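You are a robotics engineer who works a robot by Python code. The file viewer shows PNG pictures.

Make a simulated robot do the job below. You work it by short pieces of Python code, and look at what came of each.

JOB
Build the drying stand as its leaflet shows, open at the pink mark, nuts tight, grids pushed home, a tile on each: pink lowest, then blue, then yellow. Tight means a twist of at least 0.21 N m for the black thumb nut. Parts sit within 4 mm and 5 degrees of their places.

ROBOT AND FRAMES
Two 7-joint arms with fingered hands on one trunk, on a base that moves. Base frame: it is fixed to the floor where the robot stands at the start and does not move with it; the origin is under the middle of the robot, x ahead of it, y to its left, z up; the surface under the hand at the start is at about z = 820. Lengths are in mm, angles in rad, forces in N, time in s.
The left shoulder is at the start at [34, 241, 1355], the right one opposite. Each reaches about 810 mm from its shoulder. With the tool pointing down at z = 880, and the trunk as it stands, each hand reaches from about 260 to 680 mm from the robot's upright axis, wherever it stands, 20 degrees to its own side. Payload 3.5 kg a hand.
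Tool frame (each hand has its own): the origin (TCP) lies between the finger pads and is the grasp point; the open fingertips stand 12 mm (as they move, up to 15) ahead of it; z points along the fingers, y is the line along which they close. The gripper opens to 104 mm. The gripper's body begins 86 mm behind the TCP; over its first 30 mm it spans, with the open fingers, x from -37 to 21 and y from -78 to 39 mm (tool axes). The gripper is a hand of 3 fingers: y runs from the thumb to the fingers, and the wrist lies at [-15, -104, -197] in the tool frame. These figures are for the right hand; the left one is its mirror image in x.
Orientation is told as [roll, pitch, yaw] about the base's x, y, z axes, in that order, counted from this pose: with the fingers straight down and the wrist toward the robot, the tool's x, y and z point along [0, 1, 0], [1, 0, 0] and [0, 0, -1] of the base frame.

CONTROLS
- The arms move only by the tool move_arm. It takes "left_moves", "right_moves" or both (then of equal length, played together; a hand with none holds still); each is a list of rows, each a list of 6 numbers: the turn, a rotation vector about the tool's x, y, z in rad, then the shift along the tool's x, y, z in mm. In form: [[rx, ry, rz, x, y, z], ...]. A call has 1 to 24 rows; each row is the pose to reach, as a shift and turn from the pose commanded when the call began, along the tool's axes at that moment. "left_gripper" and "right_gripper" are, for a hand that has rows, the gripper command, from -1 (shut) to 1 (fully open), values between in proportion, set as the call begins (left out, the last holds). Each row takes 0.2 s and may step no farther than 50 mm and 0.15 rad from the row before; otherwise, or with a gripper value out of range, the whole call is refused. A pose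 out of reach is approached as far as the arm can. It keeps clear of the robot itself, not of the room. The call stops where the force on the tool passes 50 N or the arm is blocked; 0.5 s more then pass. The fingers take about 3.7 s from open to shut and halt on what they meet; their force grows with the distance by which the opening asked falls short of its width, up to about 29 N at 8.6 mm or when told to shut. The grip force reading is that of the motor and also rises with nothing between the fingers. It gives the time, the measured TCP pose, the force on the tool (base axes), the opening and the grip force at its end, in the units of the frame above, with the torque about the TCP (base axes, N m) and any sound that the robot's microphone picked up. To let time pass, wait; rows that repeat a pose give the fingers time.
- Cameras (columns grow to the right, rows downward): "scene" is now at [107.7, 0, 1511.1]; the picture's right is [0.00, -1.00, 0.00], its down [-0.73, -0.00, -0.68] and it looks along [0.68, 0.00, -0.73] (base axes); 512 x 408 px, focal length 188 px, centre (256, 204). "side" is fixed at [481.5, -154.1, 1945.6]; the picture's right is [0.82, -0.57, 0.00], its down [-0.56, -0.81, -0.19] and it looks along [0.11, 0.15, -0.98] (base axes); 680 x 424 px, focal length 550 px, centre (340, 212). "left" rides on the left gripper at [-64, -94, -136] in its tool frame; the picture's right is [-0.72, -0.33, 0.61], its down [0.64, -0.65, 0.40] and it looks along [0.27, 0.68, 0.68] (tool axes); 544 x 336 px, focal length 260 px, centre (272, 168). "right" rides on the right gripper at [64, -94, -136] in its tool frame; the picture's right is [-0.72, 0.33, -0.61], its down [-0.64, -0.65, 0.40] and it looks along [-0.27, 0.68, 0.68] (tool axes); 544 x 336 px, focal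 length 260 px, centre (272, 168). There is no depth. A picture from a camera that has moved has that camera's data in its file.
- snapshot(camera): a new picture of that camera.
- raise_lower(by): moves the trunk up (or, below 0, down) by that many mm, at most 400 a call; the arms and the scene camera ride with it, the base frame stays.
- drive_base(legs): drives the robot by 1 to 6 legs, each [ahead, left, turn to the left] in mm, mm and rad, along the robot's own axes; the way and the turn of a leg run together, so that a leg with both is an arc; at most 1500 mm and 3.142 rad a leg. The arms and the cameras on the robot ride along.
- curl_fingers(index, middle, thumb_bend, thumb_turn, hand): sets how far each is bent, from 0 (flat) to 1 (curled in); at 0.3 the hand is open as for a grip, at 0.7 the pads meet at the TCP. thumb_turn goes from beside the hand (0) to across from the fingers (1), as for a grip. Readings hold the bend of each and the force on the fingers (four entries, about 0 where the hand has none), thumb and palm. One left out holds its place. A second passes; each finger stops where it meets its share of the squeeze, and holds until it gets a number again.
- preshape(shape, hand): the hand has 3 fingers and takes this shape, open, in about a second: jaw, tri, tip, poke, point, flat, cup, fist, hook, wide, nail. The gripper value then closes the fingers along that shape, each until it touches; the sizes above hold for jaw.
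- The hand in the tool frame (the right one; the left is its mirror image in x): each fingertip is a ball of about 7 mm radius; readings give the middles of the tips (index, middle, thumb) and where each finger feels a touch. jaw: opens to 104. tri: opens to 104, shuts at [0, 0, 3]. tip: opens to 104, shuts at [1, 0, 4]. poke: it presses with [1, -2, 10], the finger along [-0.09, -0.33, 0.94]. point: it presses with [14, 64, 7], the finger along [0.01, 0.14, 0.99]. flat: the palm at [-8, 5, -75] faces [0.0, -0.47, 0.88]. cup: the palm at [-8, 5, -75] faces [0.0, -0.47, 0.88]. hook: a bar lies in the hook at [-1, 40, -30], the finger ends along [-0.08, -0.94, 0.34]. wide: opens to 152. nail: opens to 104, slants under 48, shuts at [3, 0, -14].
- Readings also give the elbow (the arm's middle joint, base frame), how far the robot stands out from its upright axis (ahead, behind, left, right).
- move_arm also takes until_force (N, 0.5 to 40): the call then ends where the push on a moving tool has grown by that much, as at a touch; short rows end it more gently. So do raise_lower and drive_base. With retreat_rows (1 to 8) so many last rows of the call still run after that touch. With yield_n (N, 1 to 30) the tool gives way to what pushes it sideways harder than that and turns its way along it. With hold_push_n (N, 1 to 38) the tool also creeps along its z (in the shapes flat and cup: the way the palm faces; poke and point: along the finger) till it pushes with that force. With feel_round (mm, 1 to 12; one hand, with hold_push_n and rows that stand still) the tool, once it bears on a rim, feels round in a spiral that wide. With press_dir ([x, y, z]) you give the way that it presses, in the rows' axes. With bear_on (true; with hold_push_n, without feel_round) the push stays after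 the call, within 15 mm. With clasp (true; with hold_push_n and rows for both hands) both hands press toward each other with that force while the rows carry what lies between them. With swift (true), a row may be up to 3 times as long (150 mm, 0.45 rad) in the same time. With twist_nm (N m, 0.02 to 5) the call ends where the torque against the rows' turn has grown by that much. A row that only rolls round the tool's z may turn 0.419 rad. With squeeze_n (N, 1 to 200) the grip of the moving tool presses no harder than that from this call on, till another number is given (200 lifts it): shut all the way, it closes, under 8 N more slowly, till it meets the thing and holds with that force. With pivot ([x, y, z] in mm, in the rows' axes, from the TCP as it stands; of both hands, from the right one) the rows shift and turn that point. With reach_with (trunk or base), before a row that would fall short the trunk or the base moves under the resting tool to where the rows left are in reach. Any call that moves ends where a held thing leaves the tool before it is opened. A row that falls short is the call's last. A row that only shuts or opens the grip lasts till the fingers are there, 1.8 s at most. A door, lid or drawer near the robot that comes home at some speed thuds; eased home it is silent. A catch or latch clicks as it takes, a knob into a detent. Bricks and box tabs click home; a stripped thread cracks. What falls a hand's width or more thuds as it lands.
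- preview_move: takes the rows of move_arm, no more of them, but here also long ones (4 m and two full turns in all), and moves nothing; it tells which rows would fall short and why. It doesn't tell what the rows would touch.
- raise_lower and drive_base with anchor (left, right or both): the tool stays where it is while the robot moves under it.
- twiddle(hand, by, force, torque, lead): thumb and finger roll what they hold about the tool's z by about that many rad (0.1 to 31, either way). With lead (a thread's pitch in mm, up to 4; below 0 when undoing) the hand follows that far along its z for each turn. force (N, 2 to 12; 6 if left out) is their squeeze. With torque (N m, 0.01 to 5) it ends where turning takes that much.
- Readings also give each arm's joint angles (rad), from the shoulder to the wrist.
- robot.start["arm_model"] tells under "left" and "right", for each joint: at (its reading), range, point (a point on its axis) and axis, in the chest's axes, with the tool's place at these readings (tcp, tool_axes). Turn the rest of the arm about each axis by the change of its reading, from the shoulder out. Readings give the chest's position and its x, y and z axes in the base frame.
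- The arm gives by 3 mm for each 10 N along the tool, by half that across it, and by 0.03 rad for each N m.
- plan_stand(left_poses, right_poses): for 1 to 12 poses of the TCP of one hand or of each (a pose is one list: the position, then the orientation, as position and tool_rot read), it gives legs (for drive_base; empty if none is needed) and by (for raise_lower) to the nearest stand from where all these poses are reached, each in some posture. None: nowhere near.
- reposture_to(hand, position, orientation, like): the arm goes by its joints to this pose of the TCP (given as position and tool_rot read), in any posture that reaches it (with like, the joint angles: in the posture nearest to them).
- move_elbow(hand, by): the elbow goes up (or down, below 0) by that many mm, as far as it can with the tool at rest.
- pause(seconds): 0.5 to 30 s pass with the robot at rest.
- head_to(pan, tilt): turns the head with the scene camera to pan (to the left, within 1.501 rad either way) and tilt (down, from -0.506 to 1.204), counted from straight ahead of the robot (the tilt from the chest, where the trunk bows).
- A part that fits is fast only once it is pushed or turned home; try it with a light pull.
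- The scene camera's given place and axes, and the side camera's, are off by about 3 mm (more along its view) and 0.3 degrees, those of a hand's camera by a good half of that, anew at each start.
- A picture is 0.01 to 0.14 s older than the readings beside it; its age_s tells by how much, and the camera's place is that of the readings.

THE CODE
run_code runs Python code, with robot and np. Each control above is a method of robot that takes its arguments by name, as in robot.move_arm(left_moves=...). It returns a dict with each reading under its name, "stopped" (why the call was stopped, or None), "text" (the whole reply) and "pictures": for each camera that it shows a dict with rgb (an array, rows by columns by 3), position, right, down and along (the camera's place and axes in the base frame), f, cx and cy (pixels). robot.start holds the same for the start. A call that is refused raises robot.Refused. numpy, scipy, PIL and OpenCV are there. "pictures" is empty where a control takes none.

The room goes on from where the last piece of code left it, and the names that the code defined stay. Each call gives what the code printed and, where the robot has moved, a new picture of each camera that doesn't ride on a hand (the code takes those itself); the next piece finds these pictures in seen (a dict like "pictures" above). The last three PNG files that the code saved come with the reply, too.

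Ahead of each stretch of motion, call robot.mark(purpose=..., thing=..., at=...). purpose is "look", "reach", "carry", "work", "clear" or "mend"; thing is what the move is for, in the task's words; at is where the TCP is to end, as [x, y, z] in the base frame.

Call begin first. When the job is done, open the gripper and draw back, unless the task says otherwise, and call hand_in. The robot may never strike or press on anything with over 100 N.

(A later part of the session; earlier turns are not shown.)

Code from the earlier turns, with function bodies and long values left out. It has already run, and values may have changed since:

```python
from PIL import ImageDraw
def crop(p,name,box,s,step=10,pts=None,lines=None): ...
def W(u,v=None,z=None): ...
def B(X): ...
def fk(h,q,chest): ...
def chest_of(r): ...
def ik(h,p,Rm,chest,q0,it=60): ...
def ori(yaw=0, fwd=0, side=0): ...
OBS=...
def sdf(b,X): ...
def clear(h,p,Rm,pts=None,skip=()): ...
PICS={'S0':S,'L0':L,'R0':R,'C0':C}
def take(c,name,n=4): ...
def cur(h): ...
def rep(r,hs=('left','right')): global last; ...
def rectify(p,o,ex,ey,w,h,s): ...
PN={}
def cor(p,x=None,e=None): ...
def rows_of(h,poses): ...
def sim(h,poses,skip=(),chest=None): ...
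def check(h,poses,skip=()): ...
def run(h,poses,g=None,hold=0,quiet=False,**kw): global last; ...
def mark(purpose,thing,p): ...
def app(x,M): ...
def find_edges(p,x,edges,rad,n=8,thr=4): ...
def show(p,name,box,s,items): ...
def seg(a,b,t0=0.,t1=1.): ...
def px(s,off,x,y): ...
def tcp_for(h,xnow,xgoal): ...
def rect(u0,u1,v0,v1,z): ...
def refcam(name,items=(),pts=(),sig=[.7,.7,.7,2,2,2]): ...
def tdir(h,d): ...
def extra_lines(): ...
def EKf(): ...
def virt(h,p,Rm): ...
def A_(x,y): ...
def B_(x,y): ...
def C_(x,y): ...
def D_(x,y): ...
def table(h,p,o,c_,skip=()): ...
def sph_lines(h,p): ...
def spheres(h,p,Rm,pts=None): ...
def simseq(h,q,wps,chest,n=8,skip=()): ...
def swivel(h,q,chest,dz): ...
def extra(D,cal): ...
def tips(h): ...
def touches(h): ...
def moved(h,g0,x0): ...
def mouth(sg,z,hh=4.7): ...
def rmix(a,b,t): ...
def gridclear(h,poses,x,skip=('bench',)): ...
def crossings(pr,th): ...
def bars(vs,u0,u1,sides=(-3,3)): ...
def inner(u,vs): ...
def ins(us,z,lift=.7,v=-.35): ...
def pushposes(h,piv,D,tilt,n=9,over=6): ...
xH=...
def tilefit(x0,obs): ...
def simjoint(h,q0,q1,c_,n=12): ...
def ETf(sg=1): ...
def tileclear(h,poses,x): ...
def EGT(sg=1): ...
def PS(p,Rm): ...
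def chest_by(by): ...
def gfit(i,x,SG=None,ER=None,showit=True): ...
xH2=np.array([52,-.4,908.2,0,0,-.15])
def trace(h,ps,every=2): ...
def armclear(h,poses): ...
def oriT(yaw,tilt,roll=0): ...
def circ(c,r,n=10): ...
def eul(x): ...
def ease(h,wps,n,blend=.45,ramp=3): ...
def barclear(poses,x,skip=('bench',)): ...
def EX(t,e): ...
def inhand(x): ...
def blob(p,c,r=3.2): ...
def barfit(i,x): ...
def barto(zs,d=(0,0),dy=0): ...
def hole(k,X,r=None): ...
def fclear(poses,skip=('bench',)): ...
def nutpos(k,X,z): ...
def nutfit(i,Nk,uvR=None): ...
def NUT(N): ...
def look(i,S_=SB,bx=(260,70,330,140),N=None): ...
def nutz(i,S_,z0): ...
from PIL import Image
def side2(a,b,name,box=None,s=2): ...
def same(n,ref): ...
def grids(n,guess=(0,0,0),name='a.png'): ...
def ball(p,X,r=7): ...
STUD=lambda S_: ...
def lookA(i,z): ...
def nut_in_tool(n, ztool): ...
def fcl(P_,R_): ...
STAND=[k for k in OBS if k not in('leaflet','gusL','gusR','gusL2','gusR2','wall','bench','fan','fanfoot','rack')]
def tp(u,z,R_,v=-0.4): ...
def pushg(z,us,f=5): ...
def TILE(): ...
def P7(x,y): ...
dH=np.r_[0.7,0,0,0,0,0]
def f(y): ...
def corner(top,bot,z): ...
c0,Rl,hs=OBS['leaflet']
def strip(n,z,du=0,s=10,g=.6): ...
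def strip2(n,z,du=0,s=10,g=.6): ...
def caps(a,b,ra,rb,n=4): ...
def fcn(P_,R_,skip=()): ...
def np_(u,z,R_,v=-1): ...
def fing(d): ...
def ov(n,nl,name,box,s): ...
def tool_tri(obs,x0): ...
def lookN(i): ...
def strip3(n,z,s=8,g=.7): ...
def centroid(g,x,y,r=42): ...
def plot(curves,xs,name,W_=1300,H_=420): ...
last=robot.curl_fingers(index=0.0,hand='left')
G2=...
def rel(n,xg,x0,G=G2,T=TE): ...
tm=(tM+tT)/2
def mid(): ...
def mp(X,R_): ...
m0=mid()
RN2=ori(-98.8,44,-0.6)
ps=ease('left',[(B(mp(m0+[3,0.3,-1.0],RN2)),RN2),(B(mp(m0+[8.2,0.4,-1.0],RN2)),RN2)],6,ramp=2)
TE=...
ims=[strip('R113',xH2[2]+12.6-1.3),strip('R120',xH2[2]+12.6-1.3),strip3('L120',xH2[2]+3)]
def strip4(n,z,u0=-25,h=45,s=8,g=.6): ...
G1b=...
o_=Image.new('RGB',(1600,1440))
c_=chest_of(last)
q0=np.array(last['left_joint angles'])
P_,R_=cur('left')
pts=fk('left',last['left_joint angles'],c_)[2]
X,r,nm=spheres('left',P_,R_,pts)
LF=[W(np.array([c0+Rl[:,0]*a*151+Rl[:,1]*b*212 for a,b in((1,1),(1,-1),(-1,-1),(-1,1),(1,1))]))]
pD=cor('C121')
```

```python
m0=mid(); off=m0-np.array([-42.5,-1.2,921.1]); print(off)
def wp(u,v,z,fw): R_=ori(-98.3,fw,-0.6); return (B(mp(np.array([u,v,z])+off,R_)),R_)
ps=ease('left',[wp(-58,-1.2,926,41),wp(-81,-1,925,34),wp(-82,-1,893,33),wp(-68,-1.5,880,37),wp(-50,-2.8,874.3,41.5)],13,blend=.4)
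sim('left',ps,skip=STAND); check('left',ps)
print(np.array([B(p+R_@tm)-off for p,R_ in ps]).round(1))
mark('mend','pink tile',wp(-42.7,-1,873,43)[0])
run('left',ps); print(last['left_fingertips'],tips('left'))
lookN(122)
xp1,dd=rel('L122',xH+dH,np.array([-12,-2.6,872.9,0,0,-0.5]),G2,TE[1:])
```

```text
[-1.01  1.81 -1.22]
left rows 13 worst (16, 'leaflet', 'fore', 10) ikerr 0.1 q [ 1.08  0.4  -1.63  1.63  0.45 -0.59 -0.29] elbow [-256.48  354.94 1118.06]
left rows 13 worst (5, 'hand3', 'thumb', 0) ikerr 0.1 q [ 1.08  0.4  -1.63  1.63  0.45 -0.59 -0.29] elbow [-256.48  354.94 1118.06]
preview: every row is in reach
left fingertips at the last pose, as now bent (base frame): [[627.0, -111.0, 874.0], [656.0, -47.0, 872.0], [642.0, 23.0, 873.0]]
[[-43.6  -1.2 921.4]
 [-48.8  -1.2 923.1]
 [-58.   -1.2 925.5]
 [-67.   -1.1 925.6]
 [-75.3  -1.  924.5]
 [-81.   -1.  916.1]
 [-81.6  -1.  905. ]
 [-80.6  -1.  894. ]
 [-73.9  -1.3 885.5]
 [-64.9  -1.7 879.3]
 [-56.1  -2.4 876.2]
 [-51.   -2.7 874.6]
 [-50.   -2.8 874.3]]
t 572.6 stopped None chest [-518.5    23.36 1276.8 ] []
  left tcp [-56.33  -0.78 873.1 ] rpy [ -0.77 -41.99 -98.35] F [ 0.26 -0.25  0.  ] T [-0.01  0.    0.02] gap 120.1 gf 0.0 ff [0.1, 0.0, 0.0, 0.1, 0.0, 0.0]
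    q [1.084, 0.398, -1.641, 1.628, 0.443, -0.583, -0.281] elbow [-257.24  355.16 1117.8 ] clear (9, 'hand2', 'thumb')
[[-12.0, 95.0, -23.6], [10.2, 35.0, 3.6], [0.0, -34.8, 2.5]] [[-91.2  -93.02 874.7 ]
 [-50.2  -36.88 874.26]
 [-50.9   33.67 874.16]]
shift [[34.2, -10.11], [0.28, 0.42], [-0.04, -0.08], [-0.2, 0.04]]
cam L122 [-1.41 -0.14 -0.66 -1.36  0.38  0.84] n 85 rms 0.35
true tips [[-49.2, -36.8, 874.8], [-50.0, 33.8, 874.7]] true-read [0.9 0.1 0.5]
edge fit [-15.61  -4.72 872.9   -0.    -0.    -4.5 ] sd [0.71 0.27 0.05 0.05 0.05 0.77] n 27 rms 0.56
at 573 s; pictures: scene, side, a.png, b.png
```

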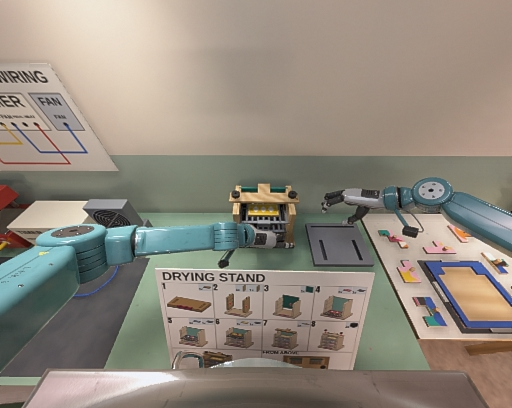

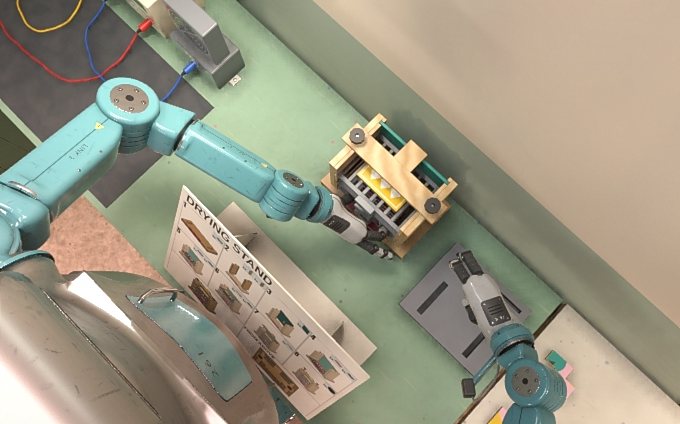

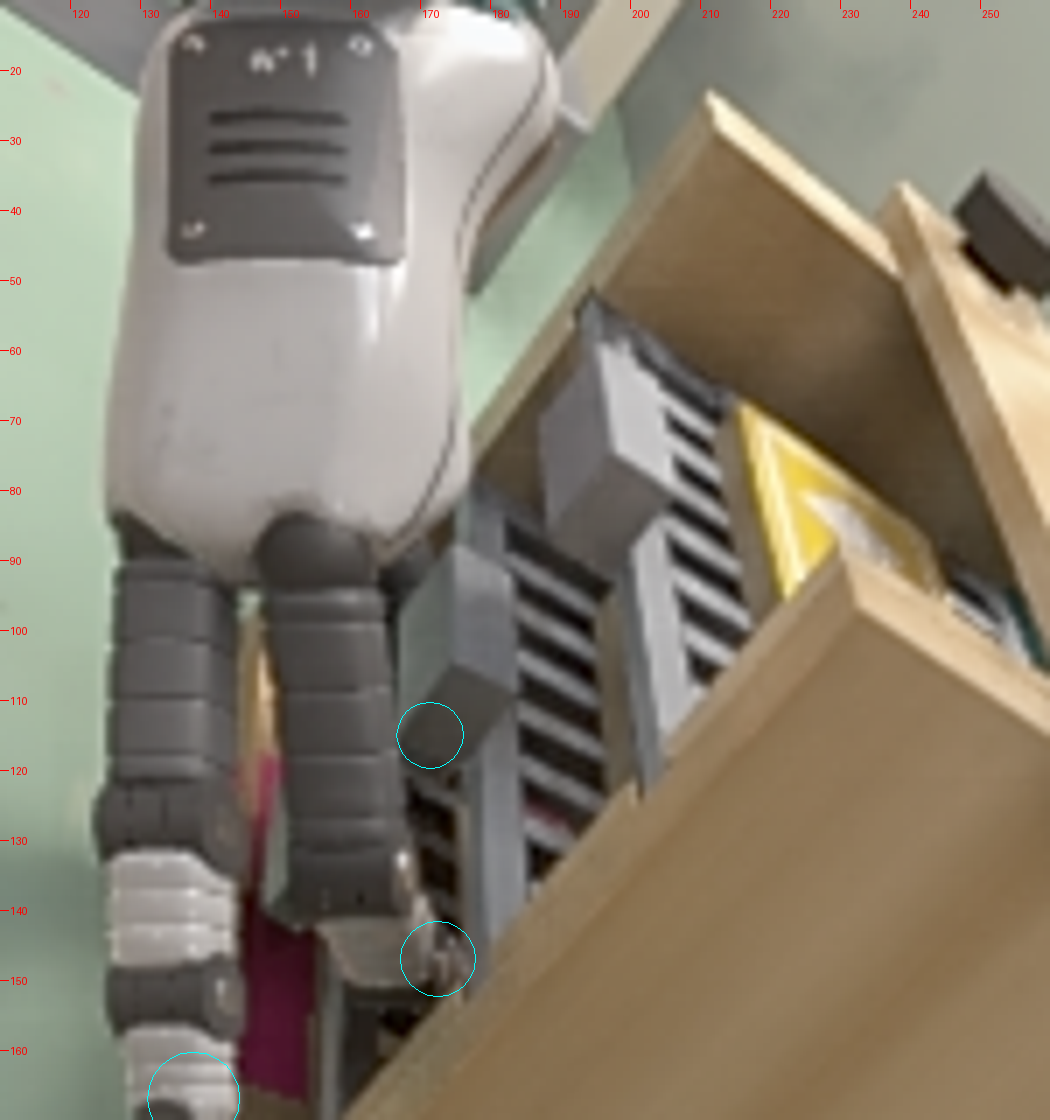

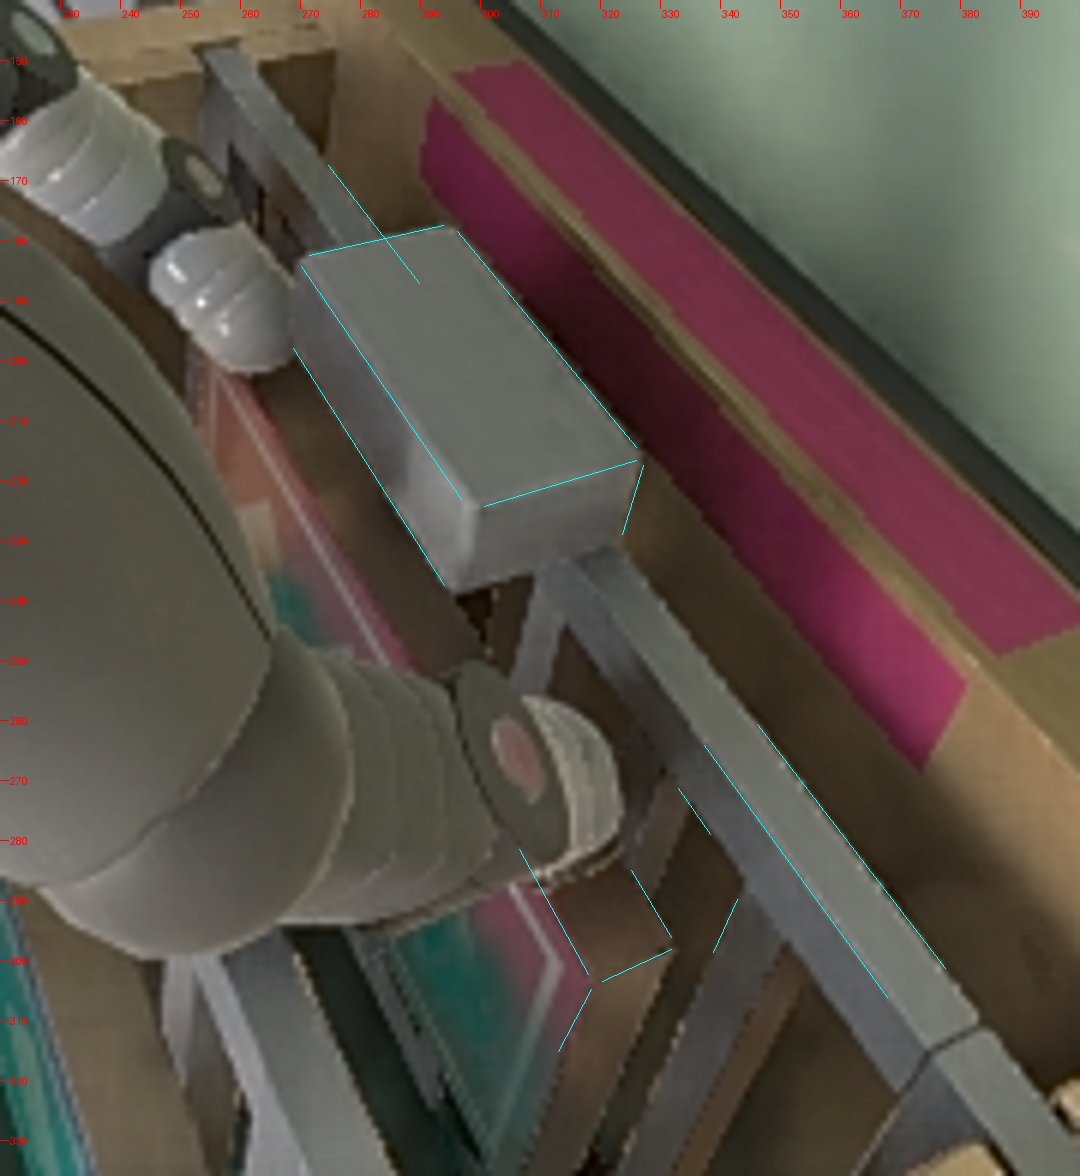

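```python
m0=mid(); RN3=ori(-98.5,43,-0.6)
ps=ease('left',[(B(mp(m0+[4.2,-0.9,-1.6],RN3)),RN3),(B(mp(m0+[7.0,1.1,-1.6],RN3)),RN3)],7,ramp=2,blend=.2)
run('left',ps,until_force=2.5); print(last['left_fingertips'],tips('left'))
lookN(123)
xp1,dd=rel('L123',xH+dH,np.array([-10,-1.5,872.9,0,0,-0.5]),G2,TE[1:])
o_=Image.new('RGB',(1600,720))
for i,n in enumerate(('L122','L123')): o_.paste(strip4(n,xH[2]+3),(0,360*i))
o_.save('c.png')
```

```text
t 574.2 stopped None chest [-518.5    23.36 1276.8 ] []
  left tcp [-49.08   1.34 870.9 ] rpy [ -0.13 -42.8  -98.3 ] F [-0.43 -0.63  1.8 ] T [-0.02 -0.01 -0.03] gap 120.1 gf 0.5 ff [0.0, 0.9, 0.0, 0.0, 0.1, 0.0]
    q [1.082, 0.391, -1.641, 1.607, 0.431, -0.576, -0.288] elbow [-255.36  353.36 1117.5 ] clear (3, 'hand2', 'thumb')
[[-12.0, 95.0, -23.6], [10.2, 35.0, 3.6], [0.0, -34.8, 2.5]] [[-83.88 -90.93 871.04]
 [-42.93 -34.76 871.76]
 [-43.69  35.78 872.4 ]]
shift [[5.92, -21.86], [0.35, 0.43], [-0.14, 0.0], [-0.06, 0.12]]
cam L123 [-1.04  0.29 -0.89 -0.74 -0.45 -0.12] n 84 rms 0.44
true tips [[-43.2, -35.2, 873.1], [-43.9, 35.4, 873.5]] true-read [-0.2 -0.4  1.2]
edge fit [-10.82  -2.72 872.9   -0.    -0.    -1.68] sd [0.74 0.29 0.05 0.05 0.05 0.8 ] n 27 rms 0.43
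at 574 s; pictures: scene, side, a.png, b.png, c.png
```

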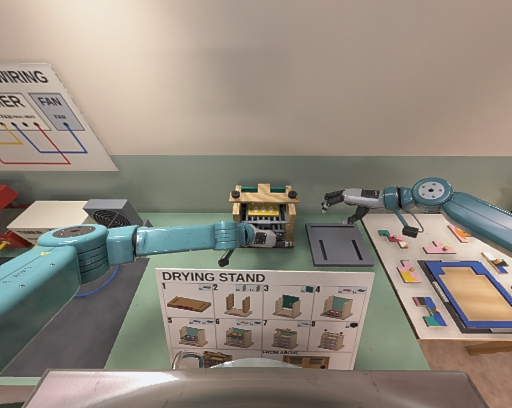

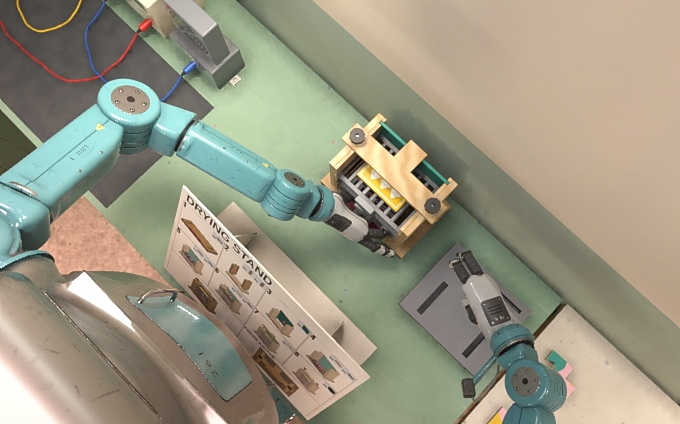

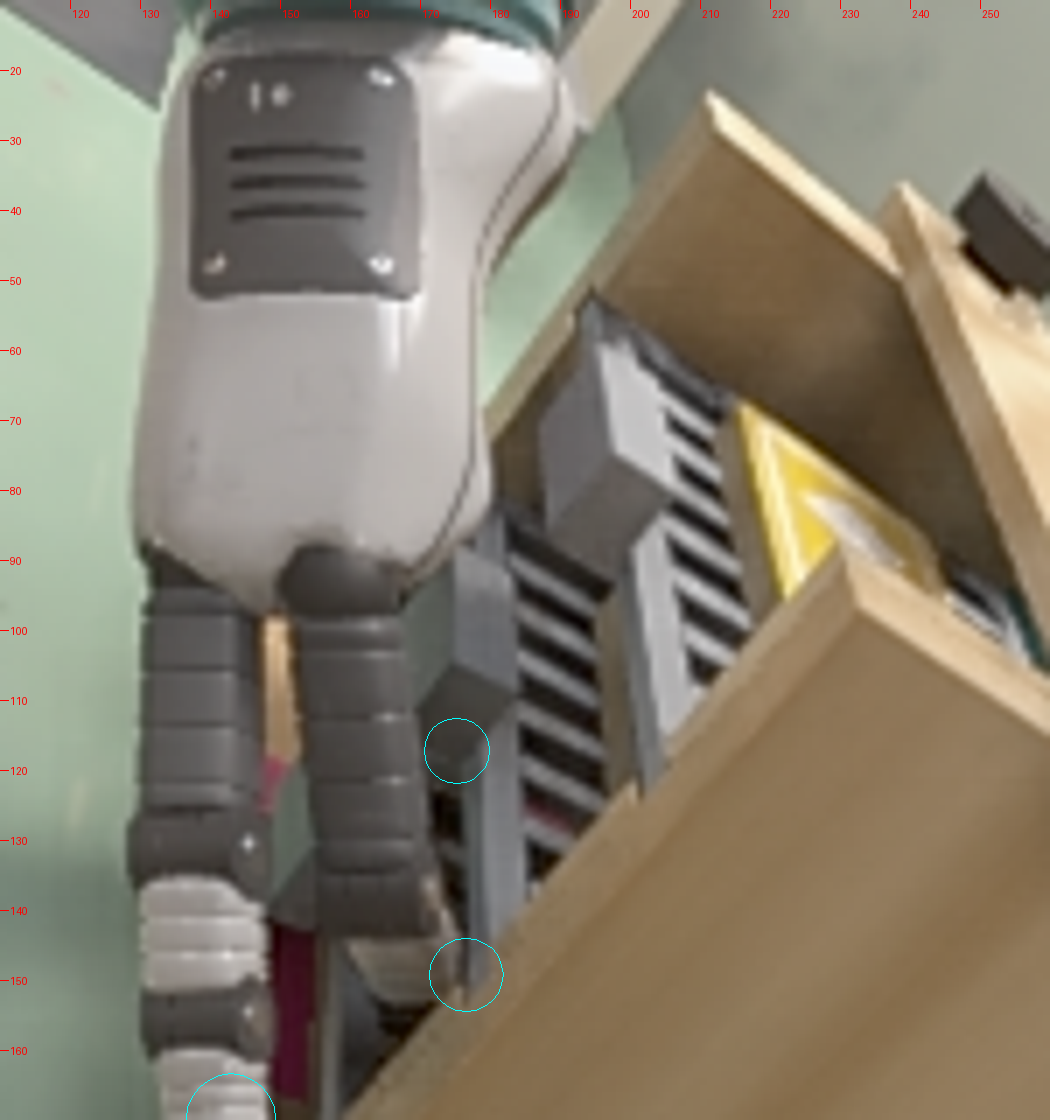

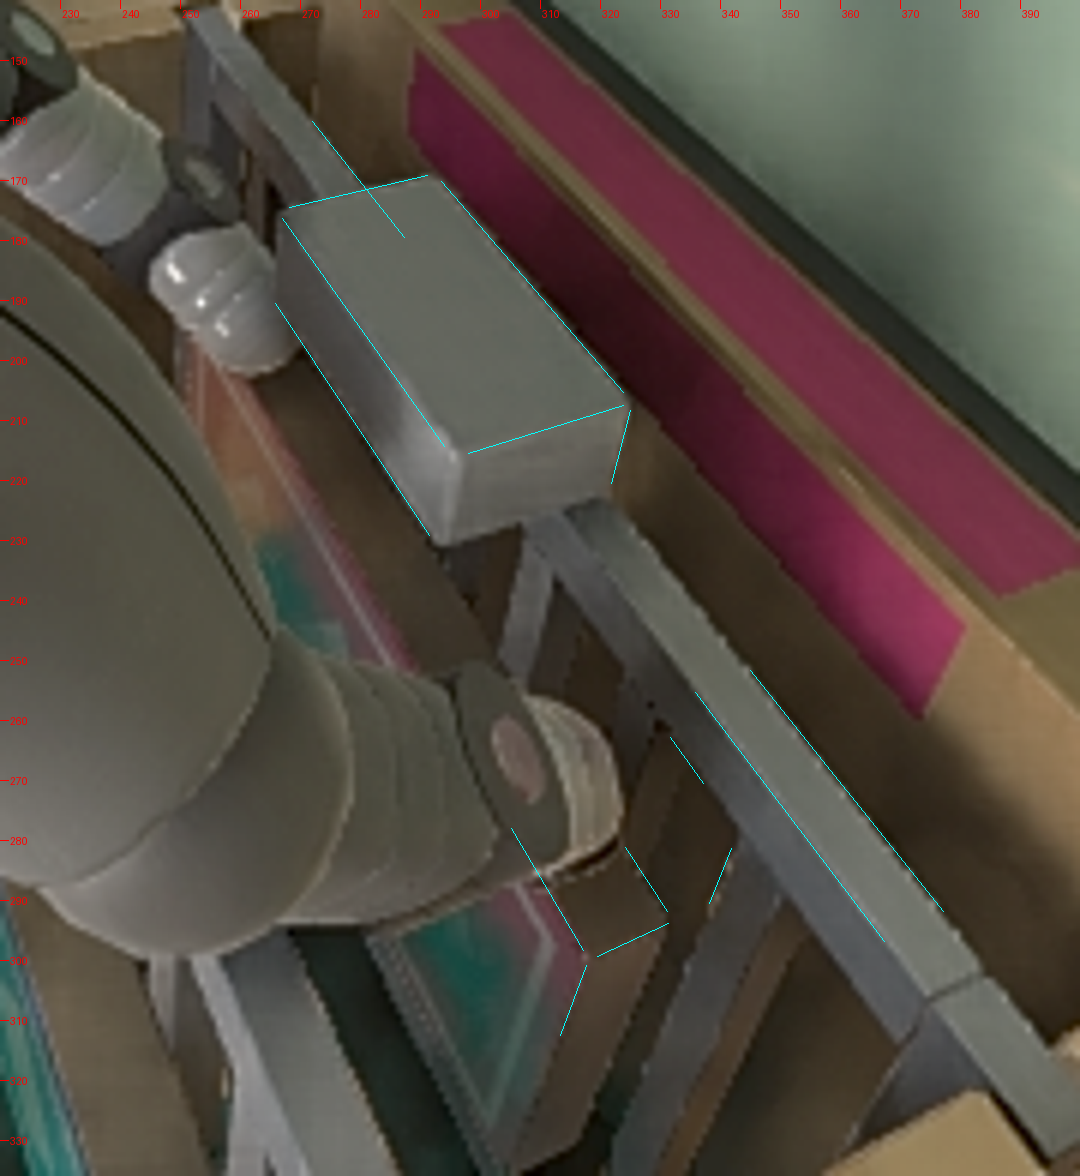

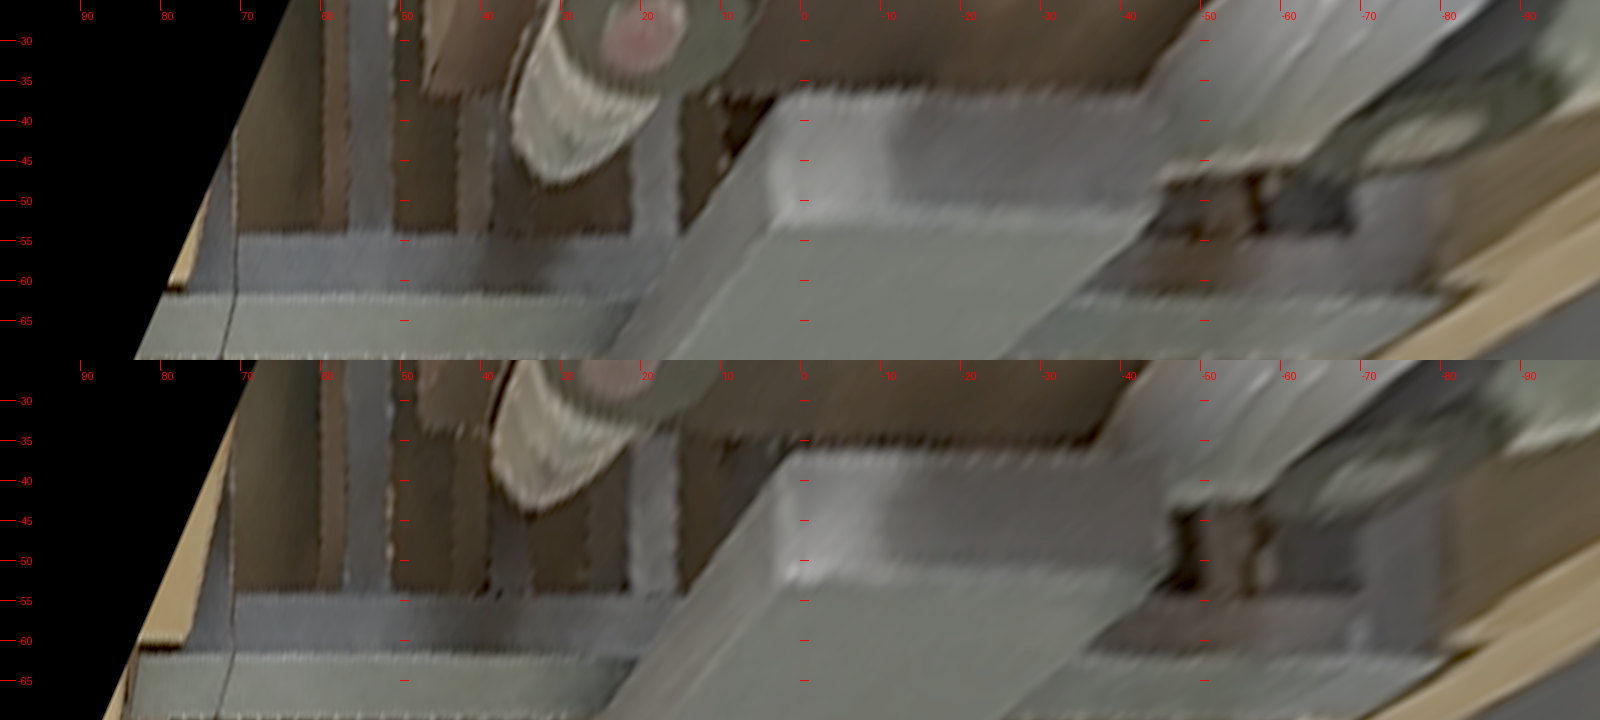

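```python
m0=mid(); off=m0-np.array([-43.5,0.1,873.3])
ps=ease('left',[wp(-45.2,0,875.8,43),wp(-59,-0.5,882,39),wp(-84,0,892,32),wp(-104,4,925,24)],11,blend=.35)
sim('left',ps,skip=STAND); check('left',ps)
print(np.array([B(p+R_@tm)-off for p,R_ in ps]).round(1))
mark('clear','pink tile',B(ps[-1][0]))
run('left',ps)
take('left','L124',16); take('right','R124',16); same('R124','R75'); PN['R124']=PN['R110']
show(cor('L124'),'a.png',(180,100,500,336),4.5,[])
side2('R80','R124','b.png',(140,30,260,190),7)
```

```text
left rows 11 worst (18, 'leaflet', 'fore', 1) ikerr 0.1 q [ 1.3   0.46 -1.68  1.81  0.98 -0.71 -0.33] elbow [-234.28  372.23 1175.26]
left rows 11 worst (4, 'hand2', 'thumb', 0) ikerr 0.1 q [ 1.3   0.46 -1.68  1.81  0.98 -0.71 -0.33] elbow [-234.28  372.23 1175.26]
preview: every row is in reach
left fingertips at the last pose, as now bent (base frame): [[575.0, -115.0, 937.0], [602.0, -52.0, 923.0], [589.0, 18.0, 923.0]]
[[ -44.1    0.1  874.2]
 [ -48.3   -0.1  877.2]
 [ -56.    -0.4  880.7]
 [ -65.2   -0.4  884.5]
 [ -74.4   -0.2  888.2]
 [ -83.     0.2  893.3]
 [ -89.9    1.2  901.7]
 [ -95.6    2.3  911.2]
 [-100.6    3.3  919.3]
 [-103.4    3.9  924.1]
 [-104.     4.   925. ]]
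t 576.8 stopped None chest [-518.31   22.81 1275.6 ] []
  left tcp [-110.64    5.03  923.9 ] rpy [ -1.25 -24.13 -98.51] F [-0.61  0.02  1.  ] T [ 0.01 -0.    0.02] gap 120.1 gf 0.0 ff [0.0, 0.0, 0.0, 0.1, 0.0, 0.1]
    q [1.307, 0.459, -1.695, 1.817, 0.97, -0.695, -0.323] elbow [-232.61  372.89 1175.1 ] clear (46, 'hand3', 'thumb')
shift [[2.29, -18.86], [0.24, 0.15], [0.05, -0.05], [-0.17, 0.16]]
at 577 s; pictures: scene, side, a.png, b.png
```

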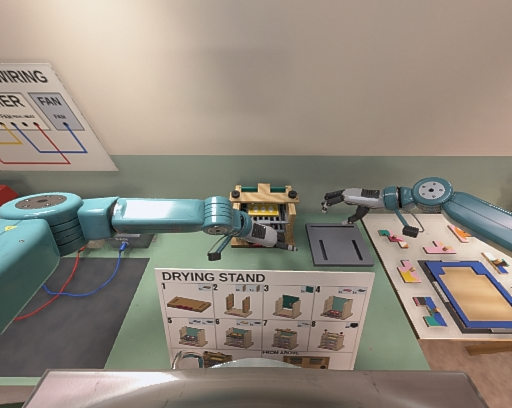

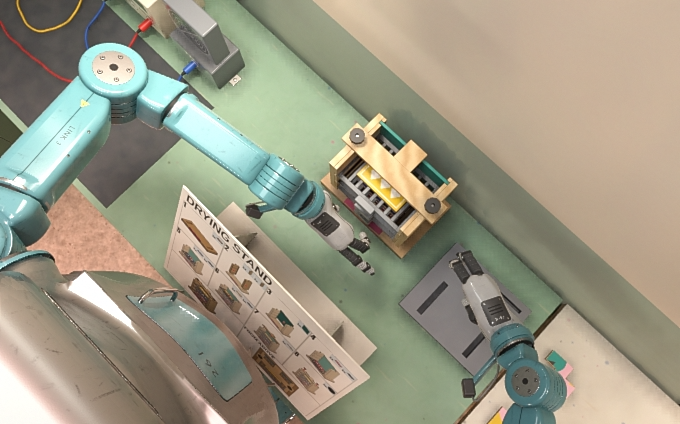

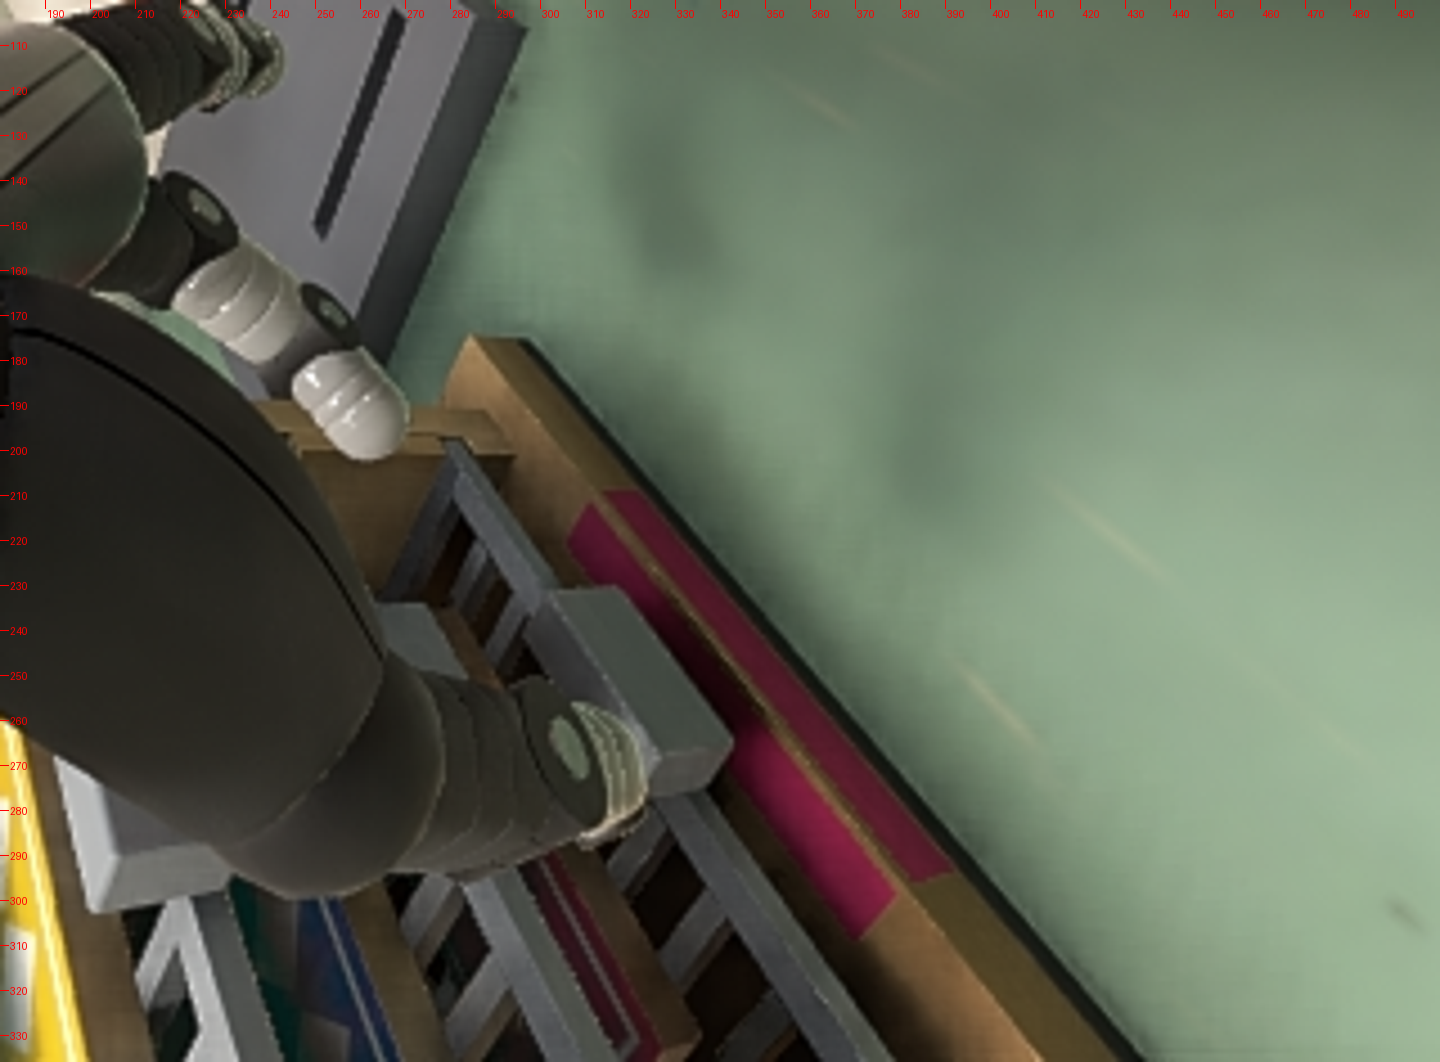

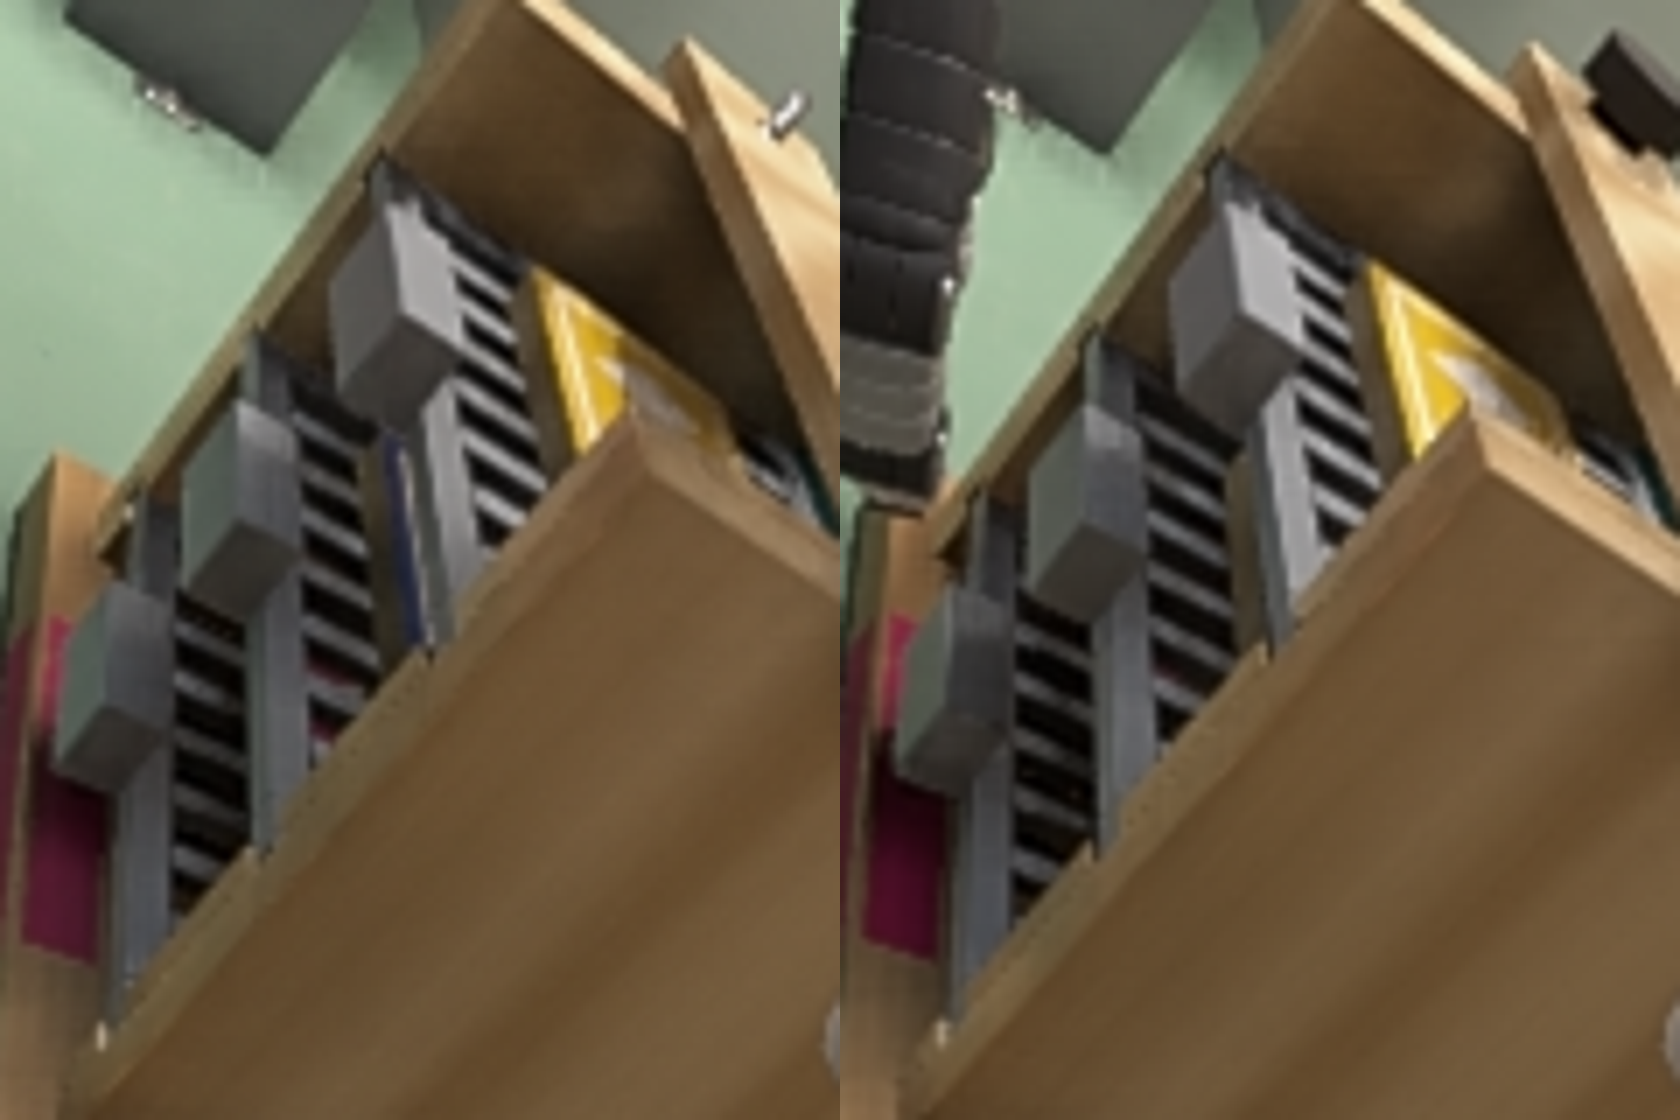

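```python
xs=grids('R124',(0.7,0.7,0.7),'a.png')
pl=np.array([-100,215,1110.]); pr=np.array([-100,-290,1085.])
psl=ease('left',[((-108,35,1020),ori(-90,14,0)),(pl,ori(-62,3,0))],13); check('left',psl); trace('left',psl,2)
psr=ease('right',[(pr,oriT(55,10))],13); check('right',psr); trace('right',psr,3)
print([fcl(*p) for p in psl])
```

```text
edge fit [ 53.12  -0.52 858.79  -0.02  -0.06   0.16] sd [0.4  0.33 0.75 0.1  0.12 0.47] n 26 rms 0.57
edge fit [ 52.61  -0.55 906.62   0.07  -0.04   0.14] sd [0.38 0.35 0.57 0.13 0.11 0.42] n 29 rms 0.25
edge fit [ 51.98  -0.54 955.08   0.12  -0.06   0.3 ] sd [0.54 0.34 0.55 0.18 0.12 0.6 ] n 32 rms 0.35
du [np.float64(1.1), np.float64(0.6), np.float64(-0.0)]
left rows 13 worst (41, 'leaflet', 'cam', 2) ikerr 0.1 q [ 1.63  1.09 -1.44  2.02  1.68 -1.01 -0.19] elbow [-335.03  518.25 1274.26]
preview: every row is in reach
left fingertips at the last pose, as now bent (base frame): [[610.0, 107.0, 1136.0], [589.0, 168.0, 1108.0], [537.0, 217.0, 1107.0]]
[-111.    6.  928.] [ 1.32  0.47 -1.69  1.83  0.99 -0.7  -0.33] 0 [-234.  375. 1178.] (47, 'hand3', 'thumb')
[-109.   19.  967.] [ 1.4   0.52 -1.65  1.88  1.14 -0.76 -0.31] 0 [-232.  388. 1203.] (41, 'leaflet', 'cam')
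[-108.   46. 1019.] [ 1.49  0.61 -1.58  1.93  1.34 -0.84 -0.27] 0 [-239.  413. 1231.] (64, 'leaflet', 'cam')
[-105.   95. 1050.] [ 1.53  0.76 -1.53  2.    1.44 -0.88 -0.22] 0 [-263.  452. 1248.] (90, 'leaflet', 'cam')
[-103.  148. 1076.] [ 1.57  0.92 -1.49  2.03  1.54 -0.93 -0.2 ] 0 [-294.  486. 1261.] (115, 'leaflet', 'cam')
[-101.  197. 1101.] [ 1.61  1.05 -1.45  2.03  1.64 -0.98 -0.19] 0 [-324.  511. 1271.] (147, 'leaflet', 'cam')
[-100.  215. 1110.] [ 1.63  1.09 -1.44  2.02  1.68 -1.01 -0.19] 0 [-335.  518. 1274.] (158, 'leaflet', 'thumb')
min [ 1.32  0.47 -1.69  1.83  0.99 -1.01 -0.33] max [ 1.63  1.09 -1.44  2.04  1.68 -0.7  -0.19] maxstep [0.05 0.08 0.03 0.03 0.11 0.04 0.03]
right rows 13 worst (121, 'bar', 'h3', 0) ikerr 0.1 q [ 1.05  1.4  -0.95  1.9   1.94 -0.93 -0.63] elbow [-427.25 -510.95 1246.25]
preview: every row is in reach
right fingertips at the last pose, as now bent (base frame): [[666.0, -271.0, 1087.0], [682.0, -277.0, 1087.0], [643.0, -336.0, 1076.0]]
[ -55. -218.  990.] [ 0.87  1.11 -0.99  1.69  2.02 -0.72 -0.98] 0 [-377. -477. 1176.] (121, 'bar', 'h3')
[ -66. -235. 1013.] [ 0.91  1.2  -0.99  1.76  1.98 -0.75 -0.88] 0 [-389. -489. 1196.] (129, 'leaflet', 'cam')
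[ -80. -257. 1042.] [ 0.97  1.29 -0.98  1.83  1.95 -0.8  -0.76] 0 [-405. -501. 1219.] (144, 'leaflet', 'cam')
[ -93. -279. 1071.] [ 1.02  1.37 -0.96  1.88  1.94 -0.88 -0.67] 0 [-420. -508. 1238.] (162, 'wall', 'h3')
[-100. -290. 1085.] [ 1.05  1.4  -0.95  1.9   1.94 -0.93 -0.63] 0 [-427. -511. 1246.] (168, 'wall', 'h3')
min [ 0.87  1.11 -0.99  1.69  1.94 -0.93 -0.98] max [ 1.05  1.4  -0.95  1.9   2.02 -0.72 -0.63] maxstep [0.02 0.03 0.01 0.03 0.01 0.03 0.04]
[(26.6, 'hand2'), (26.7, 'hand3'), (24.4, 'hand3'), (36.3, 'hand3'), (38.0, 'sideA'), (46.7, 'sideA'), (55.9, 'sideA'), (63.8, 'sideA'), (77.4, 'sideA'), (97.8, 'sideA'), (118.5, 'sideA'), (132.1, 'sideA'), (136.0, 'sideA')]
at 577 s; pictures: scene, side, a.png
```

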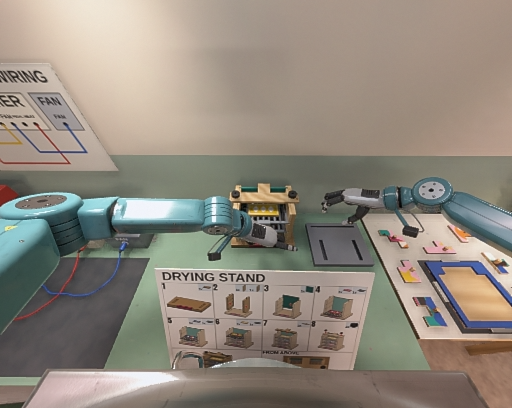

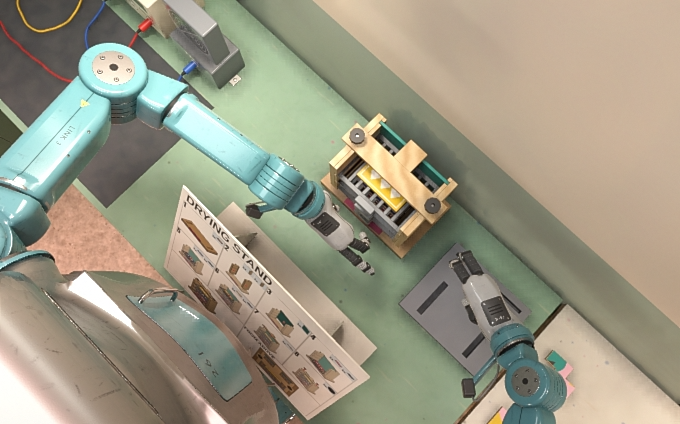

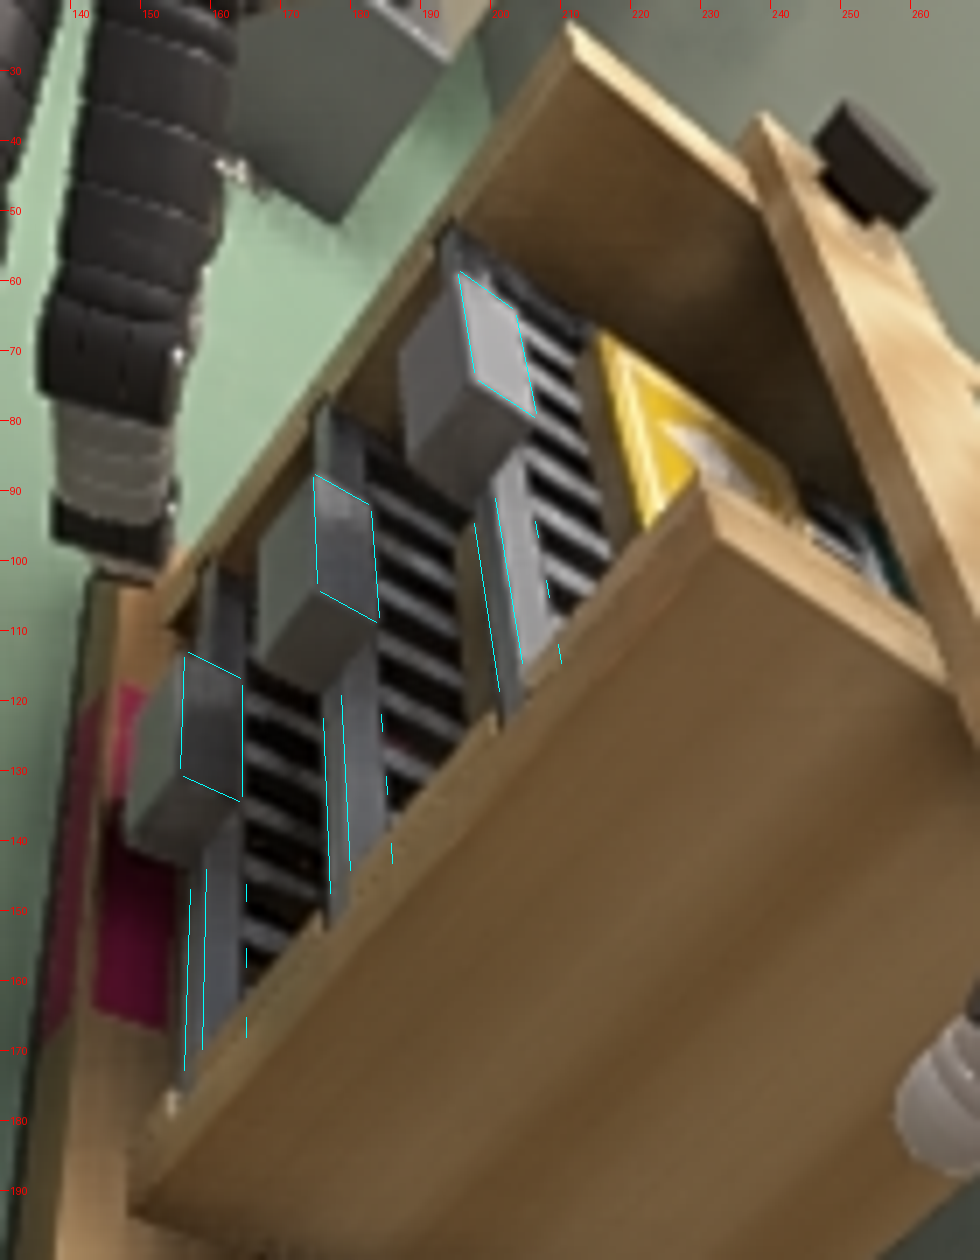

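```python
mark('clear','drying stand',pl)
last=robot.move_arm(left_moves=rows_of('left',psl),right_moves=rows_of('right',psr),left_gripper=1,right_gripper=1); rep(last,('left','right'))
take('left','L125',12); take('right','R125',12); take('scene','C125',12); take('side','D125',12)
a=Image.fromarray(PICS['C125']['rgb']).crop((215,170,315,260)).resize((800,720),Image.BICUBIC); b=Image.fromarray(PICS['D125']['rgb']).crop((305,105,475,258)).resize((800,720),Image.BICUBIC)
o_=Image.new('RGB',(1600,720)); o_.paste(a,(0,0)); o_.paste(b,(800,0)); o_.save('a.png')
side2('L125','R125','b.png',None,1.8)
side2('S0','D125','c.png',None,1.4)
```

```text
t 579.8 stopped None chest [-518.35   24.14 1277.  ] []
  left tcp [ -99.13  215.12 1112.7 ] rpy [  0.33  -2.81 -61.93] F [ 0.29 -0.06  0.  ] T [ 0.01 -0.01  0.01] gap 96.7 gf 0.1 ff [0.0, 0.0, 0.0, 0.0, 0.0, 0.0]
    q [1.614, 1.082, -1.421, 2.016, 1.672, -1.023, -0.178] elbow [-331.54  520.33 1272.2 ] clear (161, 'leaflet', 'thumb')
  right tcp [ -99.34 -289.74 1084.8 ] rpy [ 8.49 -5.68 55.48] F [-0.12  0.43  0.6 ] T [-0.01 -0.04  0.01] gap 99.4 gf 0.1 ff [0.0, 0.0, 0.1, 0.0, 0.1, 0.0]
    q [1.021, 1.396, -0.92, 1.89, 1.944, -0.929, -0.646] elbow [-430.59 -508.52 1247.2 ] clear (167, 'wall', 'h3')
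at 582 s; pictures: scene, side, a.png, b.png, c.png
```

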